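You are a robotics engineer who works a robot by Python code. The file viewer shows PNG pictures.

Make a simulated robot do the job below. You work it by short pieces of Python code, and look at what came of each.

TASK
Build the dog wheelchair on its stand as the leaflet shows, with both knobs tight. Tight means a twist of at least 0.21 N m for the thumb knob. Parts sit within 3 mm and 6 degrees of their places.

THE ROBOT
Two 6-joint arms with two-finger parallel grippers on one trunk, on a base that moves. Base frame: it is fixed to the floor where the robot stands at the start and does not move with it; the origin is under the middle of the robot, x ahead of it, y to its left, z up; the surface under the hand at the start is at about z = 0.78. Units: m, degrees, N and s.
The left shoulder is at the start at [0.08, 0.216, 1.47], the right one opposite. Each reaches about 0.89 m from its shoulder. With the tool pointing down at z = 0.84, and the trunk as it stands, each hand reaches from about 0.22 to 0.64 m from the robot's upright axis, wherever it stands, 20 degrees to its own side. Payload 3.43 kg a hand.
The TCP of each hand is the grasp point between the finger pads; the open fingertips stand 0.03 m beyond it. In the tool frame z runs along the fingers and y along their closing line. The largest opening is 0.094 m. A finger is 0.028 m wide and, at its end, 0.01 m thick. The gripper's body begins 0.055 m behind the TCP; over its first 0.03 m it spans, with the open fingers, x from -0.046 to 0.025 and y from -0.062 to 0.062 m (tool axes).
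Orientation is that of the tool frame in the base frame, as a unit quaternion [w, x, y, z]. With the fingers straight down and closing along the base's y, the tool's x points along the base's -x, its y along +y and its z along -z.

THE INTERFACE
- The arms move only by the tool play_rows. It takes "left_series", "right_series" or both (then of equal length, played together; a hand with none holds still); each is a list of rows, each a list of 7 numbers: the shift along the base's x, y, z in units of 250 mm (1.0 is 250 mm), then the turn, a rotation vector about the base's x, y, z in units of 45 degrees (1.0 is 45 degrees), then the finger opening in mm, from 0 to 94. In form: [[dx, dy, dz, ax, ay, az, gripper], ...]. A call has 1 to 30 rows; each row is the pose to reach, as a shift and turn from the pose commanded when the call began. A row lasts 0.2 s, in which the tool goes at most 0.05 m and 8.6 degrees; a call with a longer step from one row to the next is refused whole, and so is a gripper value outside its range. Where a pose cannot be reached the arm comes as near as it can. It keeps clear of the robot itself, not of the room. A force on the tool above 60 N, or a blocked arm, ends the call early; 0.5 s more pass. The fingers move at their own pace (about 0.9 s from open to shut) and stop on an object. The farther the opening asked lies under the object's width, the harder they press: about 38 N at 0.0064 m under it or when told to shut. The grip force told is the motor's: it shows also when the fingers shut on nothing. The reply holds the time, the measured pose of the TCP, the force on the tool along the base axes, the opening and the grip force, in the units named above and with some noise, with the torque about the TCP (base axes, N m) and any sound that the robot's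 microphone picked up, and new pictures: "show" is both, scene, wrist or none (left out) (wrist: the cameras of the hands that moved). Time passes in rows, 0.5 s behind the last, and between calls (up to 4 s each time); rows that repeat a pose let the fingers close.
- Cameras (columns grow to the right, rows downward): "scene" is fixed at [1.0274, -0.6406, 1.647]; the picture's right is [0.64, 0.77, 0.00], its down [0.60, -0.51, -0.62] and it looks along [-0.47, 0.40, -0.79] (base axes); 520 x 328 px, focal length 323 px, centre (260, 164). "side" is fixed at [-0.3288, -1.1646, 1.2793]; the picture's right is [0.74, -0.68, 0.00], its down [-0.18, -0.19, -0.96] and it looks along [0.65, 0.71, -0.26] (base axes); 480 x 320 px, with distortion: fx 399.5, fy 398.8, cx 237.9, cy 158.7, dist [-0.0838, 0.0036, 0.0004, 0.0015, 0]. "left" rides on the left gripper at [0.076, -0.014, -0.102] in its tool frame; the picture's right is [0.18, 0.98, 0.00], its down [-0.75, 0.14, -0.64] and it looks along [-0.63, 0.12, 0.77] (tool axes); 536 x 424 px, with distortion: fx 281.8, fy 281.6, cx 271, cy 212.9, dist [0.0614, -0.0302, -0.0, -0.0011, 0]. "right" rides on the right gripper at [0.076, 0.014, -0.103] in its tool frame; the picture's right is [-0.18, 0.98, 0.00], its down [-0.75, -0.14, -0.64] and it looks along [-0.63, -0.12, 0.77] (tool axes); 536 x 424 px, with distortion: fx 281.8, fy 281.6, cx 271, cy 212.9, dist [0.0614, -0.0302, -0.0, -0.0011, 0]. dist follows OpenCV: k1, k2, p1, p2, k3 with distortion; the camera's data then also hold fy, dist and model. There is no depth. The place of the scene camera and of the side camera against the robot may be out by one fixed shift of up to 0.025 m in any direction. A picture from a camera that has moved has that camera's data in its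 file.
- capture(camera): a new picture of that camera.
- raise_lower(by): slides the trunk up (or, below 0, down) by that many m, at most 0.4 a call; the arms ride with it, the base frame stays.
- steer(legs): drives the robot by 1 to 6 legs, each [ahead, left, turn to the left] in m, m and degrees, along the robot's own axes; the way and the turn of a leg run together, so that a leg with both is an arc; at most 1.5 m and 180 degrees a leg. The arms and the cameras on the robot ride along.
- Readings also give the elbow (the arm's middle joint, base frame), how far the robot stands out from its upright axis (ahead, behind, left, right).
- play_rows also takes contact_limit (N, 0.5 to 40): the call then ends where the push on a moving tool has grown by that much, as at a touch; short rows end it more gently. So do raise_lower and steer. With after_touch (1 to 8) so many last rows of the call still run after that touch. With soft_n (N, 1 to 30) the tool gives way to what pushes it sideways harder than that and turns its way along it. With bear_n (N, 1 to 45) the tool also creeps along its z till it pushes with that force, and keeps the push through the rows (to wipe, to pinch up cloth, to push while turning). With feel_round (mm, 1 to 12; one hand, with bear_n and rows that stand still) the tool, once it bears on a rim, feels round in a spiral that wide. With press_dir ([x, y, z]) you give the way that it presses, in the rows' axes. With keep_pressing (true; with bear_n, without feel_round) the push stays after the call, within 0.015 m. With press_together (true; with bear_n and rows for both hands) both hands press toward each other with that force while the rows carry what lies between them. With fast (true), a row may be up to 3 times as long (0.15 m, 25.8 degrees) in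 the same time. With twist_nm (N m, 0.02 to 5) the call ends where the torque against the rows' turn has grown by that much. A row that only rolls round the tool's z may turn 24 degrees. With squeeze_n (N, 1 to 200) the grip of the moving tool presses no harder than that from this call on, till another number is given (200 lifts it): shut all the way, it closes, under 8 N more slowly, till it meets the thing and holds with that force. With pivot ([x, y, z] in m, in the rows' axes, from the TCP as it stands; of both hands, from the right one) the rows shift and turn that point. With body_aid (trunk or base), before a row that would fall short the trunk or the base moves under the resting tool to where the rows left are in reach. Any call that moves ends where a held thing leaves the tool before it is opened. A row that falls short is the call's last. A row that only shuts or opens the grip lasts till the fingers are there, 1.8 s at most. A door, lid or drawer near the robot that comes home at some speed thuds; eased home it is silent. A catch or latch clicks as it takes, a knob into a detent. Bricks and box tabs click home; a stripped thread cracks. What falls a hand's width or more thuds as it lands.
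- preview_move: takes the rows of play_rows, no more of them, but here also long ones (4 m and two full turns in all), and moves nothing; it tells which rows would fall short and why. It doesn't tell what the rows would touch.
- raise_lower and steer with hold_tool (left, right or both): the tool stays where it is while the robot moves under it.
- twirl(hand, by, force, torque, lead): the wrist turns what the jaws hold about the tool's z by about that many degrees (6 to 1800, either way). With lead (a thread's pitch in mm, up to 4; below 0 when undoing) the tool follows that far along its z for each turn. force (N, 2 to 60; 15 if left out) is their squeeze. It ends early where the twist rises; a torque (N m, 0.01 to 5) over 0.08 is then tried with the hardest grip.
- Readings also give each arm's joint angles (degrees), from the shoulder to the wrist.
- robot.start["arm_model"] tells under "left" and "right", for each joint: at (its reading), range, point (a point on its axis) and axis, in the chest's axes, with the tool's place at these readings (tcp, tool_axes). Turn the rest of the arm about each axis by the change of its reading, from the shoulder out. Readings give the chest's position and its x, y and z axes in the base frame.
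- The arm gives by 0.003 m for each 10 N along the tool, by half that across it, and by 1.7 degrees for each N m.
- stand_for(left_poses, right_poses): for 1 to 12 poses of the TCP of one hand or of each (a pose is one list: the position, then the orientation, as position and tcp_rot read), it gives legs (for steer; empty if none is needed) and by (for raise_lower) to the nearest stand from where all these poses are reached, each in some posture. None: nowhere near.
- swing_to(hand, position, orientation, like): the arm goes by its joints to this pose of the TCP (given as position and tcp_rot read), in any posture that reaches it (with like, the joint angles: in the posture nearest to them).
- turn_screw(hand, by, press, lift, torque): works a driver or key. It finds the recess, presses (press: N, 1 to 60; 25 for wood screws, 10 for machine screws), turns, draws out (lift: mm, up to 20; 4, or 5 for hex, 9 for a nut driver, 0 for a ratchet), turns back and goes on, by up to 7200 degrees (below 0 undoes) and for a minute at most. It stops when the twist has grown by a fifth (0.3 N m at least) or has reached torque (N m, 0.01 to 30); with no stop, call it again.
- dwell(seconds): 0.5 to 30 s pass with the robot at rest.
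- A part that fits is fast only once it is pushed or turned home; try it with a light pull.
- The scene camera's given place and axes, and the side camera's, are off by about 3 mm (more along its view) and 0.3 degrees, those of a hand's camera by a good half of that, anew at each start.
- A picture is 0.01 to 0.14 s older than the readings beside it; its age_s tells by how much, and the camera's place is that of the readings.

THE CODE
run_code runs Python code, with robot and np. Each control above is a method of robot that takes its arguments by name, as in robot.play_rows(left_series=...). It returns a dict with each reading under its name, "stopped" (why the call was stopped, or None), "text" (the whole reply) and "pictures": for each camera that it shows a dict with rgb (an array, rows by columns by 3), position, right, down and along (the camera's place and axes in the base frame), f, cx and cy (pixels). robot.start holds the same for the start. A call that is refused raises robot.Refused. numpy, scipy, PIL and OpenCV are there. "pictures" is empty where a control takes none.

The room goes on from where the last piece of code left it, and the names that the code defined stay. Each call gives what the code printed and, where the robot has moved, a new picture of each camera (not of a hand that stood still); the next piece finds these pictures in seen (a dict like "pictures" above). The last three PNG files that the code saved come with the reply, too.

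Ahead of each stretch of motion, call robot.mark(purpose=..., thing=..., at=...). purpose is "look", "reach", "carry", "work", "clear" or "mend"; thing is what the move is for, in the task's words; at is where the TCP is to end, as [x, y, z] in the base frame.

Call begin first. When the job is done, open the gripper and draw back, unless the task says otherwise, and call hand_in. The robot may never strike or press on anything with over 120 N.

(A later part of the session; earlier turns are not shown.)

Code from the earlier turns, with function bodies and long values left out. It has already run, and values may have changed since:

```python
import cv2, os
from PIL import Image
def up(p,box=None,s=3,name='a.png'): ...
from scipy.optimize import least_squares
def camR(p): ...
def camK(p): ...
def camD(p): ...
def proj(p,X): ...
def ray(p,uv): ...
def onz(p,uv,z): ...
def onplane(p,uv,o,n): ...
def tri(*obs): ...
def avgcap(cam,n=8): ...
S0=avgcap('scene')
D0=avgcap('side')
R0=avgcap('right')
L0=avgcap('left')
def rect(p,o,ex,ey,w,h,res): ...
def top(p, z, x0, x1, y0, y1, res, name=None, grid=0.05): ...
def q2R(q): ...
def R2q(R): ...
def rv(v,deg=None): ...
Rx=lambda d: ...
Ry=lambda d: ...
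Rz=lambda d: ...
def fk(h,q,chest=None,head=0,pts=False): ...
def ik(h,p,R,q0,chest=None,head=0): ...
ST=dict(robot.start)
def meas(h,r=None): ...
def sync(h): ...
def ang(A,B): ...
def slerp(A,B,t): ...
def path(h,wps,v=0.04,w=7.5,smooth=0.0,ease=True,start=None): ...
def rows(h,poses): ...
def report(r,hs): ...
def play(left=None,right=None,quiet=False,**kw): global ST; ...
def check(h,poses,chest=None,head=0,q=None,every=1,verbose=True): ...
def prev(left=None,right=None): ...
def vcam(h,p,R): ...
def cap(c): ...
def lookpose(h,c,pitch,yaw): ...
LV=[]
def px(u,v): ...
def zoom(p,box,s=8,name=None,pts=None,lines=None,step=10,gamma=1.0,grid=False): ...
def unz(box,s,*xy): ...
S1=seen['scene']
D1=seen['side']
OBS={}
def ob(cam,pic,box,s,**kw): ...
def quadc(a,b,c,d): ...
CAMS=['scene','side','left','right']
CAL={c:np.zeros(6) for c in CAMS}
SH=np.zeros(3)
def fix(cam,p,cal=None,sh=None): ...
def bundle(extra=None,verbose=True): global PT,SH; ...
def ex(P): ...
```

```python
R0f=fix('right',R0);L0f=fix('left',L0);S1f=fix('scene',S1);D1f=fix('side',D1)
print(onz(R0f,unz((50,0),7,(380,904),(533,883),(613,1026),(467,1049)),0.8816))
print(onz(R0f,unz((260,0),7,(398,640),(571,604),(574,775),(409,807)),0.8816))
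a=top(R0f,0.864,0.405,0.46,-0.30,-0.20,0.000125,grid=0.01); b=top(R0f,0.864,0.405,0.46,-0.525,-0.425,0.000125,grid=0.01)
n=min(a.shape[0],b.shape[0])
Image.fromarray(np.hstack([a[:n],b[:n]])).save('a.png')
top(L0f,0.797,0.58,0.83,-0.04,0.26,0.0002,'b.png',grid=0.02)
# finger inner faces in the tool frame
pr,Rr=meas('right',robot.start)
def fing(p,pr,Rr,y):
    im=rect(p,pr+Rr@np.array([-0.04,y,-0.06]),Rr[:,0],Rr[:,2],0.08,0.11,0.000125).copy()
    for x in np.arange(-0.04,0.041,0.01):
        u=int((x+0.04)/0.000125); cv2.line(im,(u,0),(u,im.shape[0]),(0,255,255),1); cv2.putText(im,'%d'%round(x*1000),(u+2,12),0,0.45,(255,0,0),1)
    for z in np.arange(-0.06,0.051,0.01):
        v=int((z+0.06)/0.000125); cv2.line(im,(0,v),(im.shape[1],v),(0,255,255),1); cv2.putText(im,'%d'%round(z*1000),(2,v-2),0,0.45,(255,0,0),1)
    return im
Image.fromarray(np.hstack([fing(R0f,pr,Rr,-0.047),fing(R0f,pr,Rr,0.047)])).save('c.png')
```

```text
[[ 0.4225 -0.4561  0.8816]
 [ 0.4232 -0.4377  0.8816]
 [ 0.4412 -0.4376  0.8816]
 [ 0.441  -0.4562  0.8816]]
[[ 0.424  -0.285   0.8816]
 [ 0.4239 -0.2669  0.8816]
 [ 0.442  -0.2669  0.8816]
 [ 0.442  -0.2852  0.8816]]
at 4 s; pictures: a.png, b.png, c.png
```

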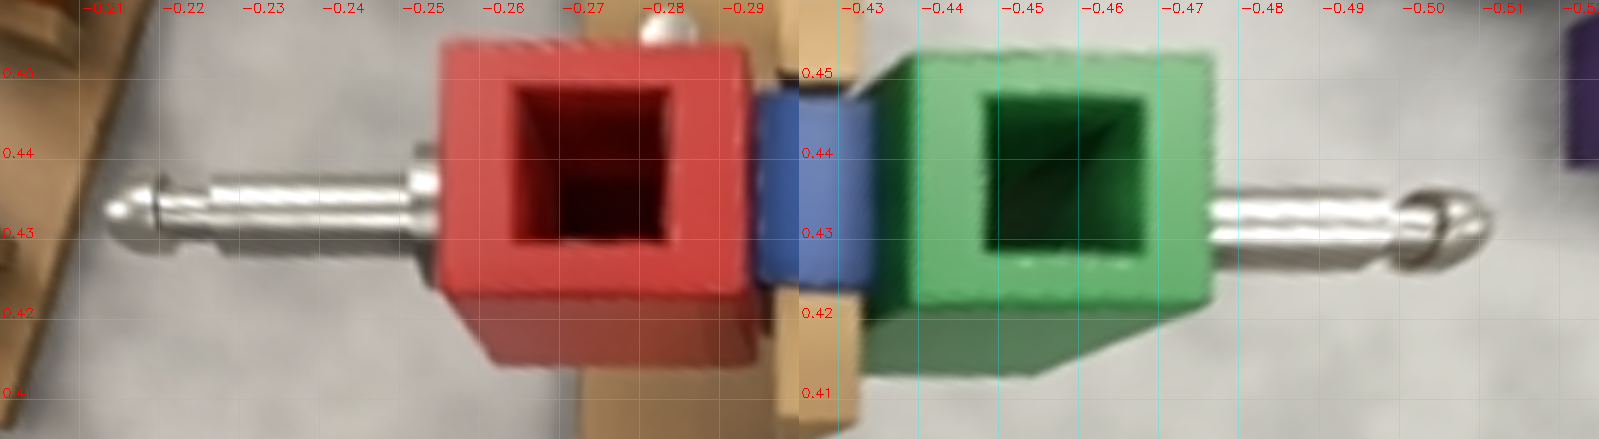

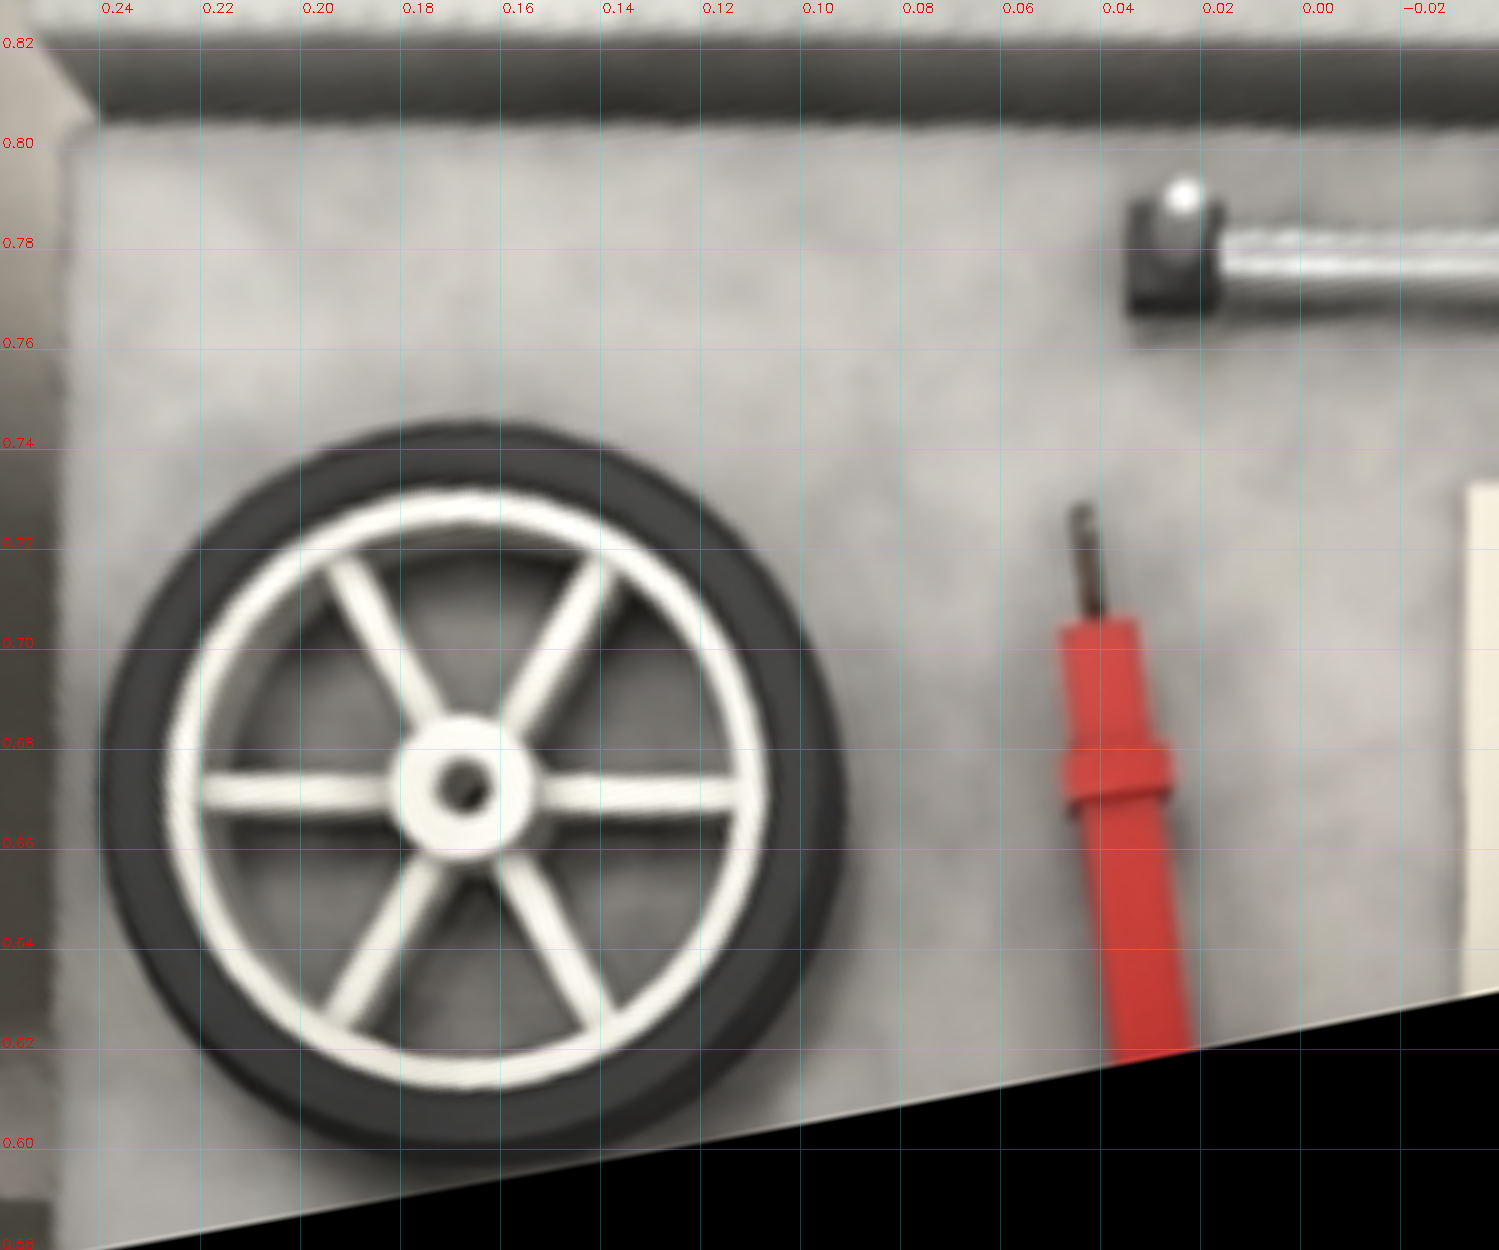

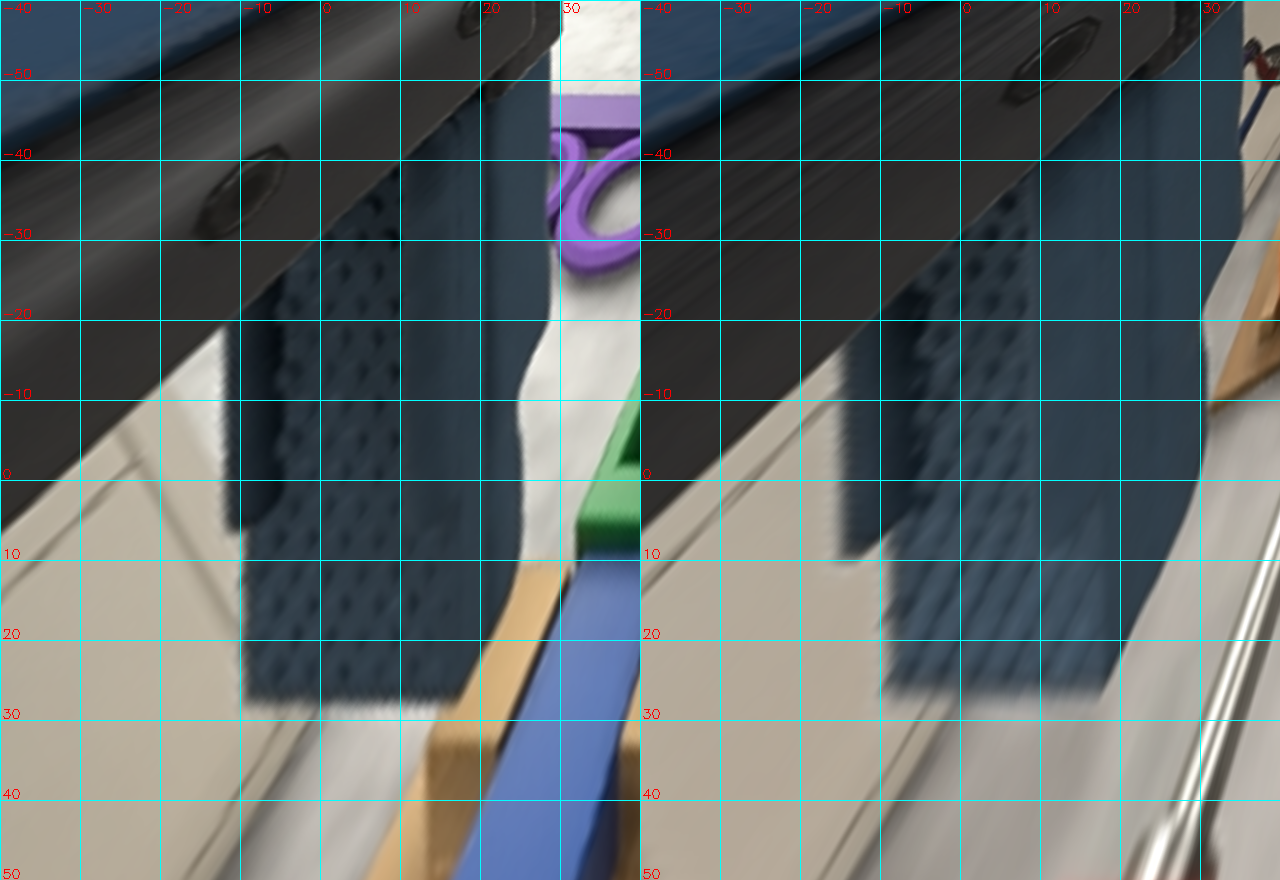

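```python
def armlines(st):
    L=[]
    for h in ('left','right'):
        p,R,P=fk(h,st[h+'_joint angles'],st['chest position'],st['robot x, y, heading'][2],True)
        L.append(np.vstack([P[[0,1,3,4,5,6]],p]))
    return L
circ=lambda c,r,a=(1,0,0),b=(0,1,0),n=48:np.array([np.array(c)+r*(np.cos(t)*np.array(a)+np.sin(t)*np.array(b)) for t in np.linspace(0,2*np.pi,n+1)])
L=armlines(robot.start)+[np.array([[0,0,0],[0,0,1.5]]),circ((0,0,0),0.3),circ((0,0,0.3),0.3)]
zoom(fix('side',D0),(0,0,300,320),4,'a.png',lines=L,step=20)
zoom(fix('scene',S0),(100,0,440,180),4,'b.png',lines=L,step=20)
zoom(D1f,(130,10,280,140),9,'c.png',lines=armlines(ST),step=20)
```

```text
at 4 s; pictures: a.png, b.png, c.png
```

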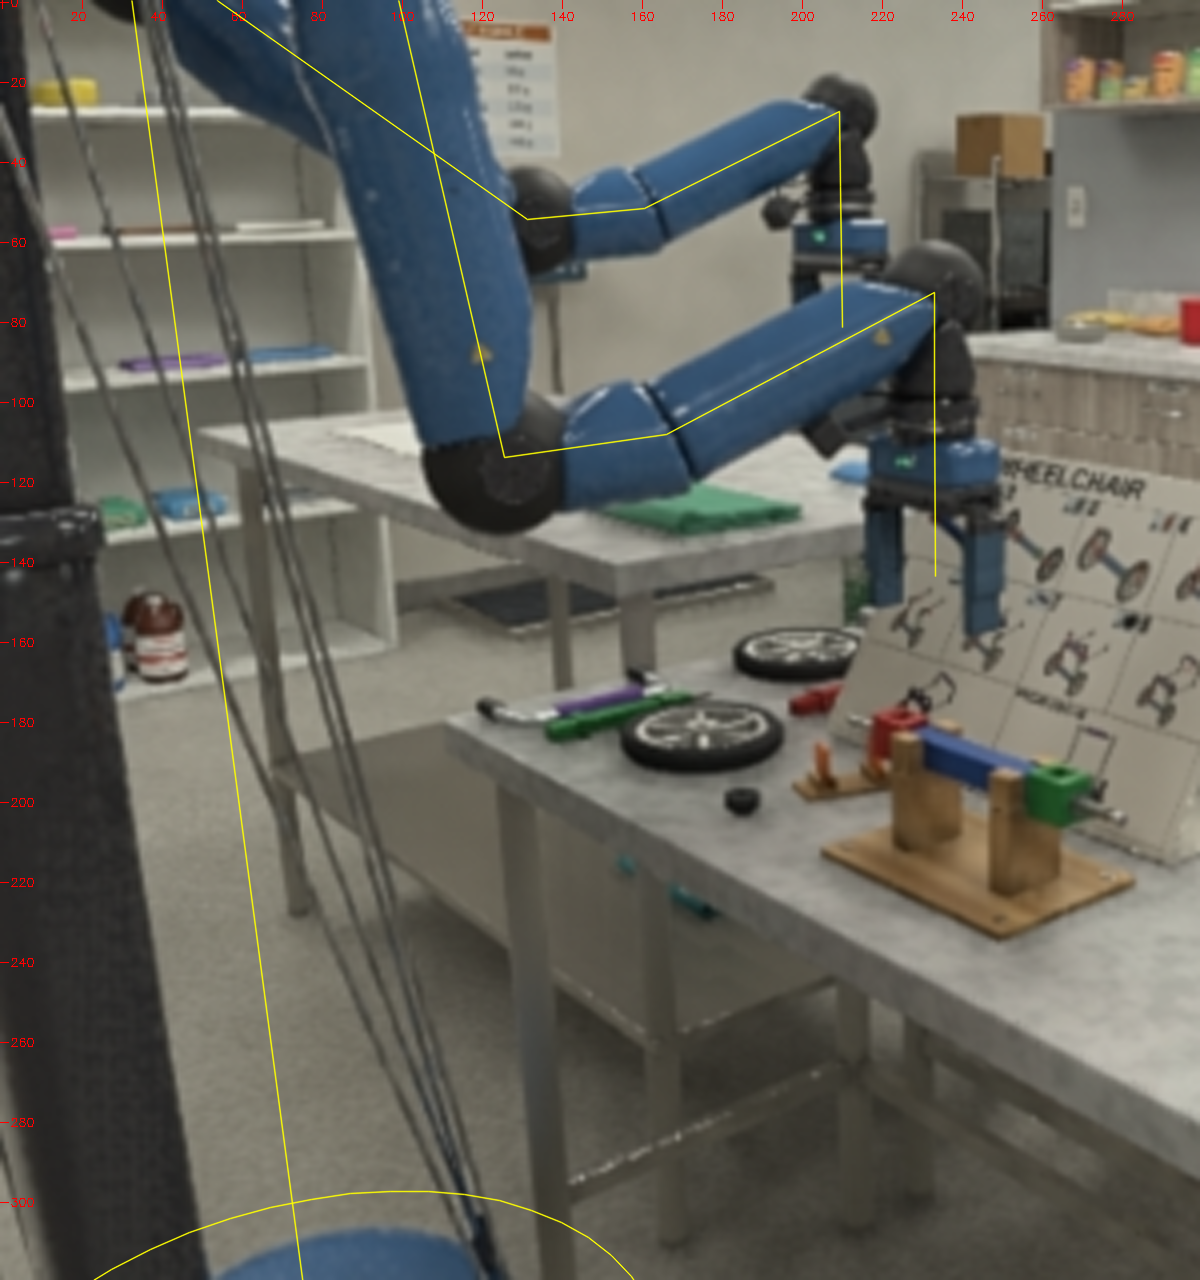

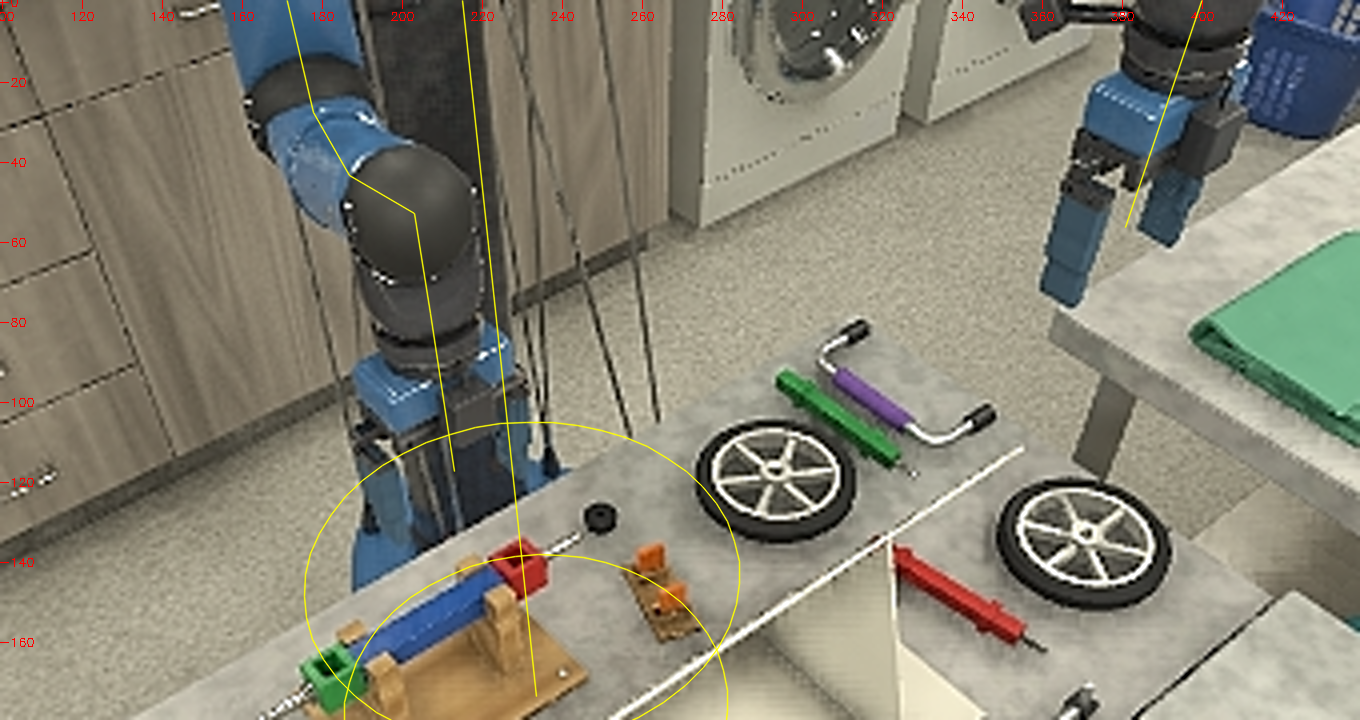

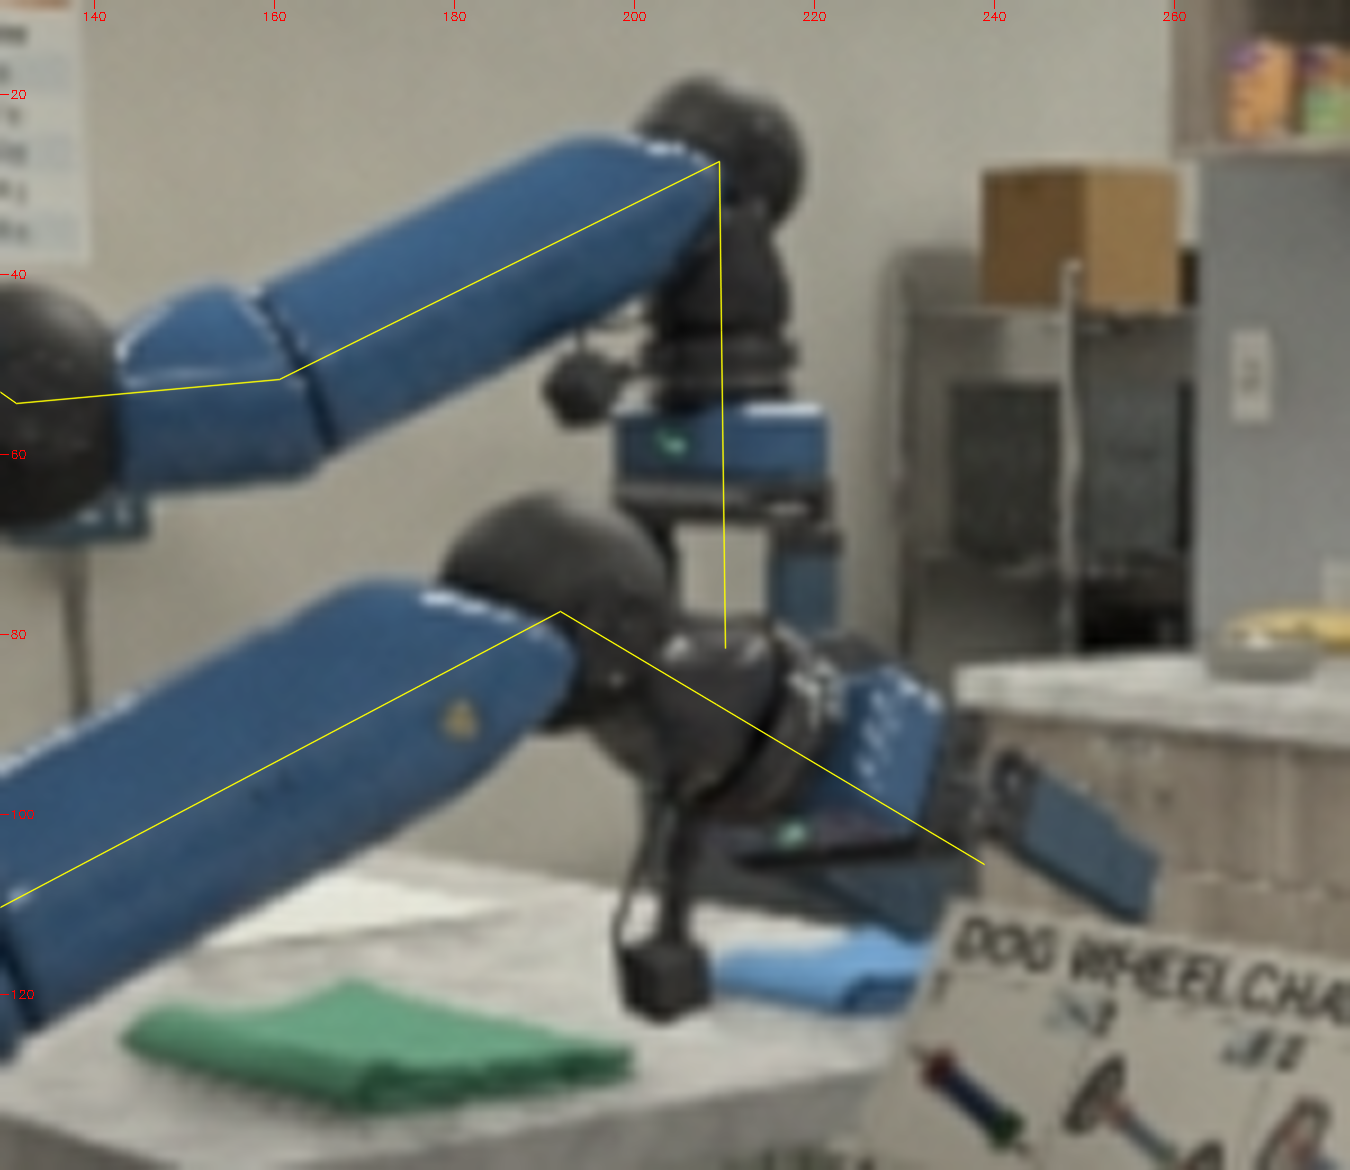

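```python
print('left table',tri((S1f,(363.5,77)),(D1f,(154,140))))
zoom(S1,(215,165,385,305),9,'a.png');zoom(S1,(128,210,228,290),14,'b.png');zoom(D1,(295,175,385,250),16,'c.png')
```

```text
left table (array([0.5165, 0.2773, 0.8984]), [[-0.0, 0.1], [-0.1, -0.1]])
at 4 s; pictures: a.png, b.png, c.png
```

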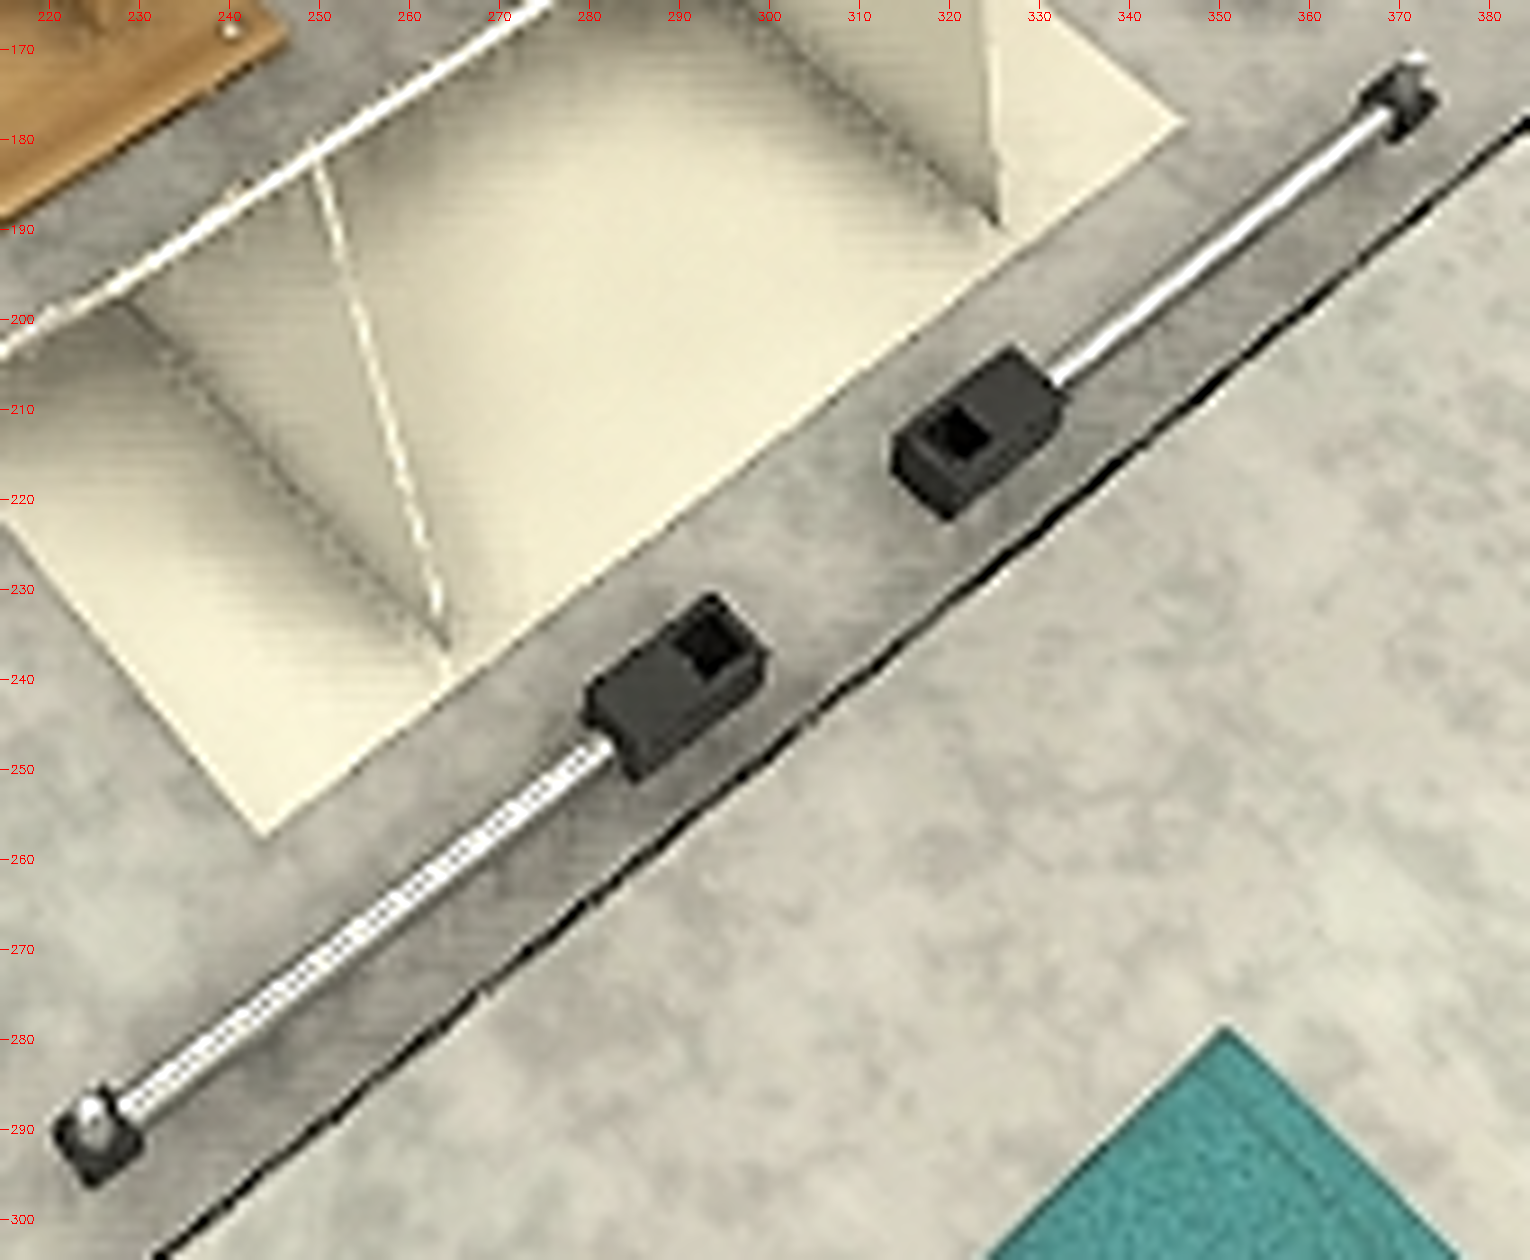

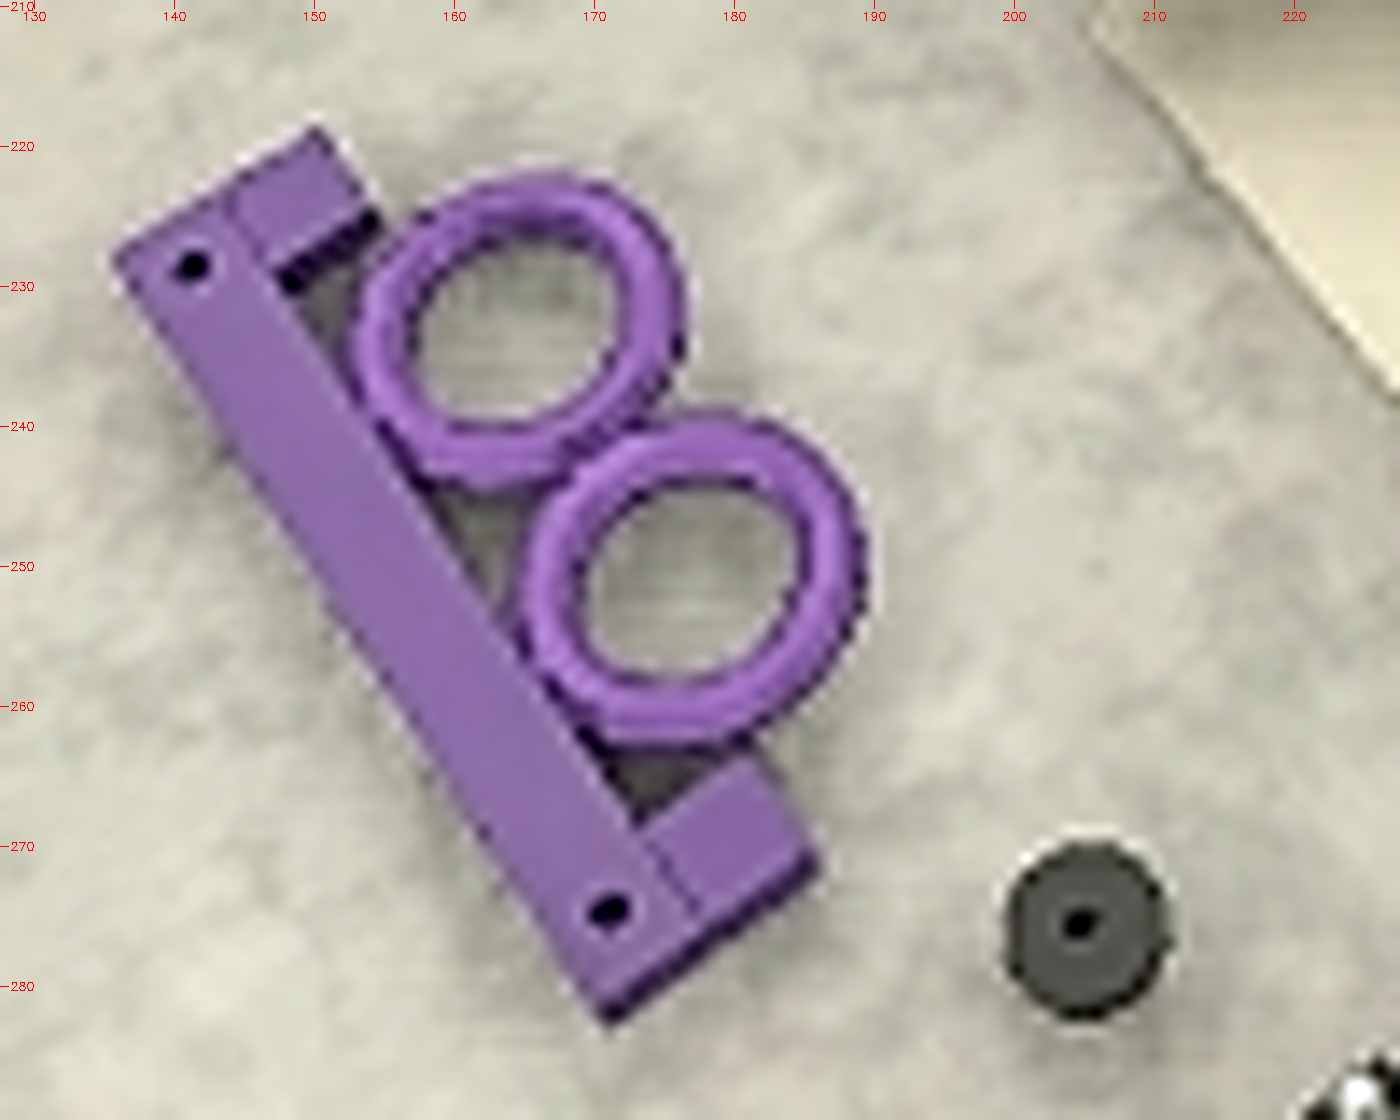

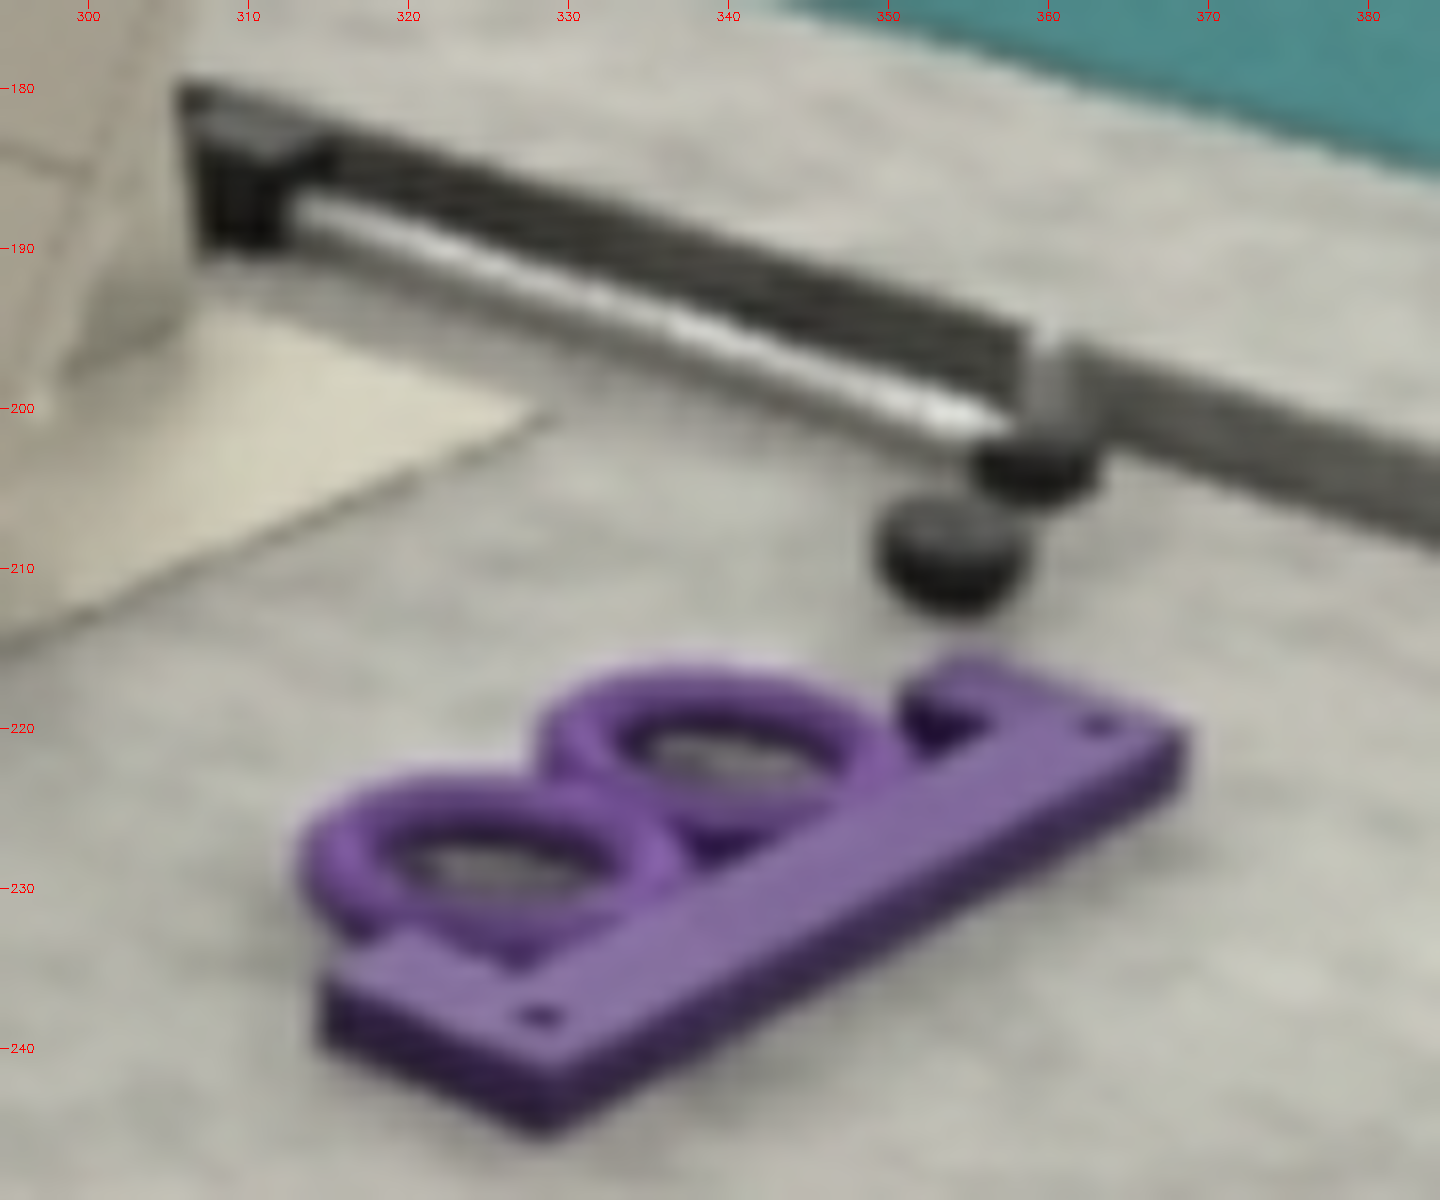

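```python
ob('scene',S1,(128,210),14,sa1=(193,266),sa2=(609,910),sc1=(113,258),sc2=(606,1010),sc3=(318,127),k2=(1078,923))
ob('side',D1,(295,175),16,sa1=(540,1016),sa2=(1100,725),sc1=(550,1066),sc2=(1190,732),sc3=(318,977),k2=(950,520),pinR=(1048,330),lbR=(556,410))
ob('scene',S1,(215,165),9,pinR=(93,1108),lbR=(264,838))
bundle(ex,False)
for k in ['sa1','sa2','sc1','sc2','sc3','k2','pinR','lbR','pin','hub2','gH','rH','tL','tR','bRN']: print(k,PT[k],[(c,np.round(proj(fix(c,p),PT[k])[0]-uv,1).tolist()) for c,p,uv in OBS[k]])
R0f=fix('right',R0);L0f=fix('left',L0);S1f=fix('scene',S1);D1f=fix('side',D1)
print('holes',onz(S1f,unz((215,165),9,(958,432),(710,645)),0.803))
print('struts',onz(S1f,unz((215,165),9,(450,650),(1000,225)),0.781), onplane(S1f,unz((215,165),9,(316,160)),[0,-0.376,0],np.array([0,1.,0])))
for z in (0.79,0.80,0.81,0.82):
    print(z,'far edge',onz(S1f,unz((215,165),9,(900,648)),z),onz(D1f,unz((295,175),16,(600,205)),z),onz(L0f,[(300,155.5)],z))
top(S1f,0.80,0.28,0.56,-0.10,0.28,0.0003,'a.png',grid=0.02)
top(S1f,0.80,0.72,0.84,-0.60,0.06,0.0004,'b.png',grid=0.02)
top(S1f,0.793,0.44,0.75,-0.68,-0.50,0.0003,'c.png',grid=0.02)
```

```text
shift [-2.7573 -3.0659 -9.5611] {'scene': ([0.2, -0.2, -0.4], [-0.12, 0.04, -0.09]), 'side': ([0.1, 0.5, -0.7], [-0.14, 0.03, -0.07]), 'left': ([0.2, -0.5, -0.1], [0.04, 0.0, 0.02]), 'right': ([-0.1, -0.1, -2.0], [0.05, -0.03, -0.0])}
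sa1 [ 0.4828 -0.6325  0.7925] [('scene', [-0.0, 0.0]), ('side', [-0.0, -0.0])]
sa2 [ 0.6532 -0.6347  0.7929] [('scene', [-0.0, 0.1]), ('side', [-0.1, -0.0])]
sc1 [ 0.4701 -0.6439  0.792 ] [('scene', [0.1, -0.1]), ('side', [0.1, 0.1])]
sc2 [ 0.6679 -0.6446  0.7902] [('scene', [-0.0, 0.1]), ('side', [-0.1, -0.0])]
sc3 [ 0.4697 -0.5975  0.7914] [('scene', [0.0, -0.0]), ('side', [0.0, 0.0])]
k2 [ 0.712  -0.5683  0.7961] [('scene', [0.1, -0.3]), ('side', [0.4, 0.1])]
pinR [ 0.7766 -0.5484  0.8137] [('side', [0.1, 0.0]), ('scene', [0.0, -0.1])]
lbR [ 0.7358 -0.4582  0.782 ] [('side', [-0.2, -0.1]), ('scene', [-0.1, 0.2])]
pin [0.7828 0.0242 0.813 ] [('left', [-0.0, -0.1]), ('scene', [0.1, -0.0])]
hub2 [0.6713 0.1661 0.8029] [('left', [0.0, 0.1]), ('scene', [-0.1, 0.0])]
gH [ 0.432  -0.4468  0.8815] [('right', [-0.1, -0.0]), ('scene', [0.2, 0.1]), ('side', [-0.1, 0.2])]
rH [ 0.433  -0.2759  0.8815] [('right', [0.0, -0.0]), ('scene', [0.0, 0.1]), ('side', [-0.0, 0.3])]
tL [ 0.4327 -0.2125  0.8637] [('right', [0.2, 0.0]), ('scene', [-0.6, 0.2]), ('side', [0.2, -0.3])]
tR [ 0.4302 -0.5109  0.8639] [('right', [0.1, 0.1]), ('scene', [-0.2, 0.0]), ('side', [-0.1, 0.3])]
bRN [ 0.362  -0.4605  0.7851] [('right', [-0.1, -0.0]), ('side', [-0.0, -0.4])]
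holes [[ 0.7797 -0.2042  0.803 ]
 [ 0.7824 -0.318   0.803 ]]
struts [[ 0.7244 -0.374   0.781 ]
 [ 0.7254 -0.121   0.781 ]] [ 0.6668 -0.376   0.9922]
0.79 far edge [ 0.8177 -0.2677  0.79  ] [ 0.831  -0.4039  0.79  ] [0.8193 0.1551 0.79  ]
0.8 far edge [ 0.8201 -0.2721  0.8   ] [ 0.8067 -0.4198  0.8   ] [0.8142 0.153  0.8   ]
0.81 far edge [ 0.8226 -0.2766  0.81  ] [ 0.7825 -0.4358  0.81  ] [0.8091 0.1508 0.81  ]
0.82 far edge [ 0.825 -0.281  0.82 ] [ 0.7582 -0.4517  0.82  ] [0.804  0.1487 0.82  ]
at 4 s; pictures: a.png, b.png, c.png
```

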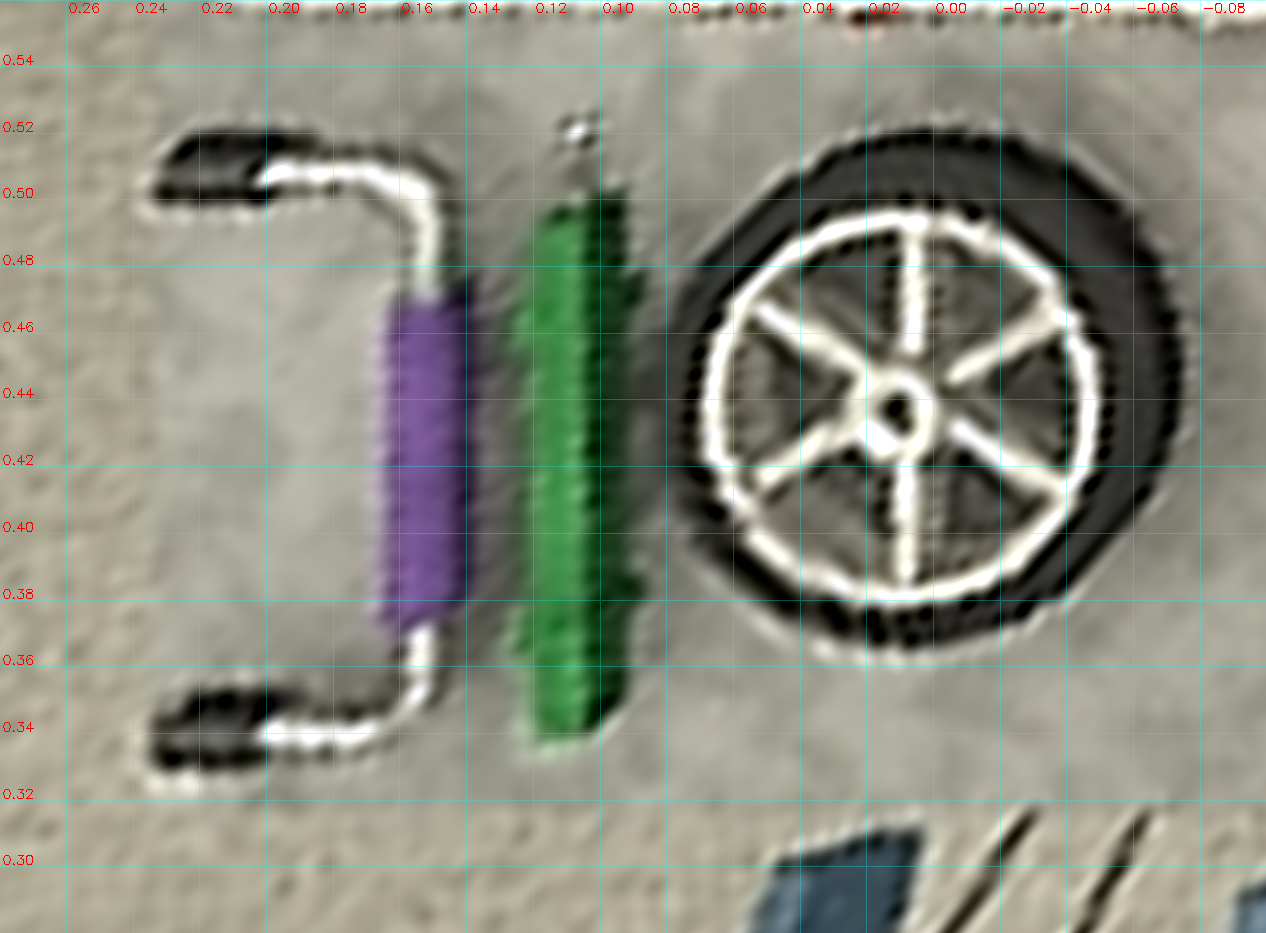

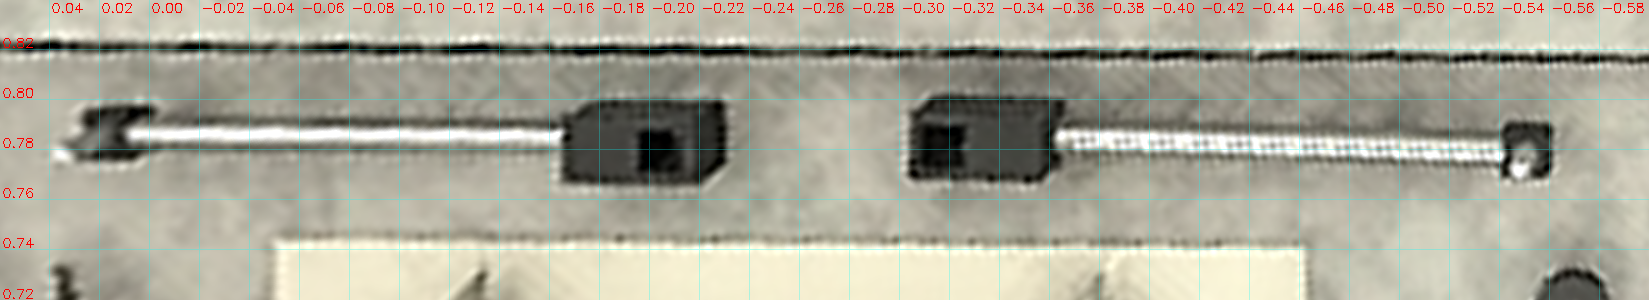

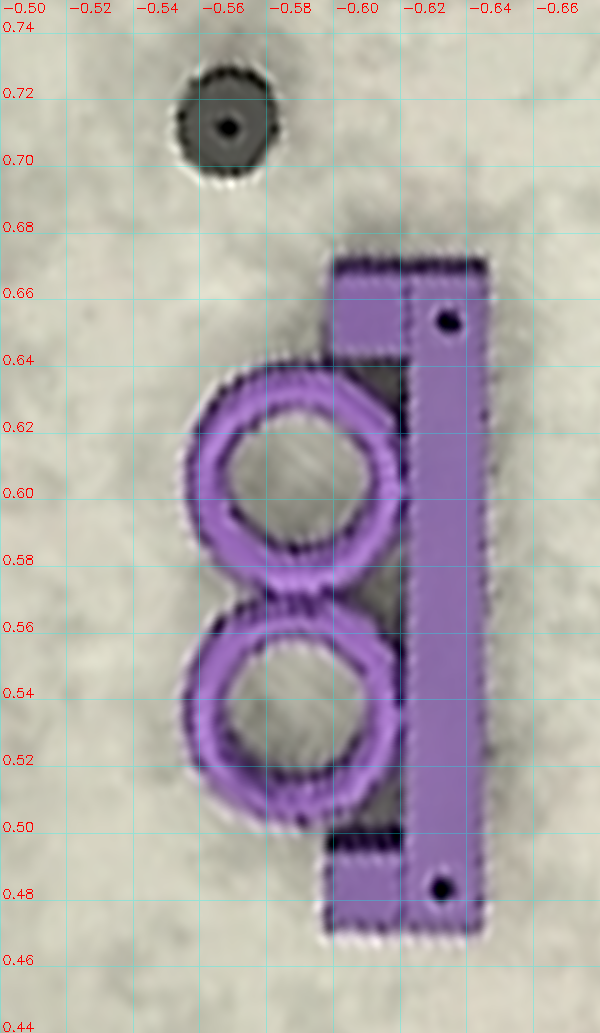

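```python
zoom(R0,(170,115,536,260),4,'a.png',step=20)
Image.fromarray(np.vstack([zoom(LV[0],(0,0,536,200),3,step=20),zoom(LV[1],(0,0,536,230),3,step=20)])).save('b.png')
zoom(D1,(195,100,340,225),9,'c.png')
```

```text
at 4 s; pictures: a.png, b.png, c.png
```

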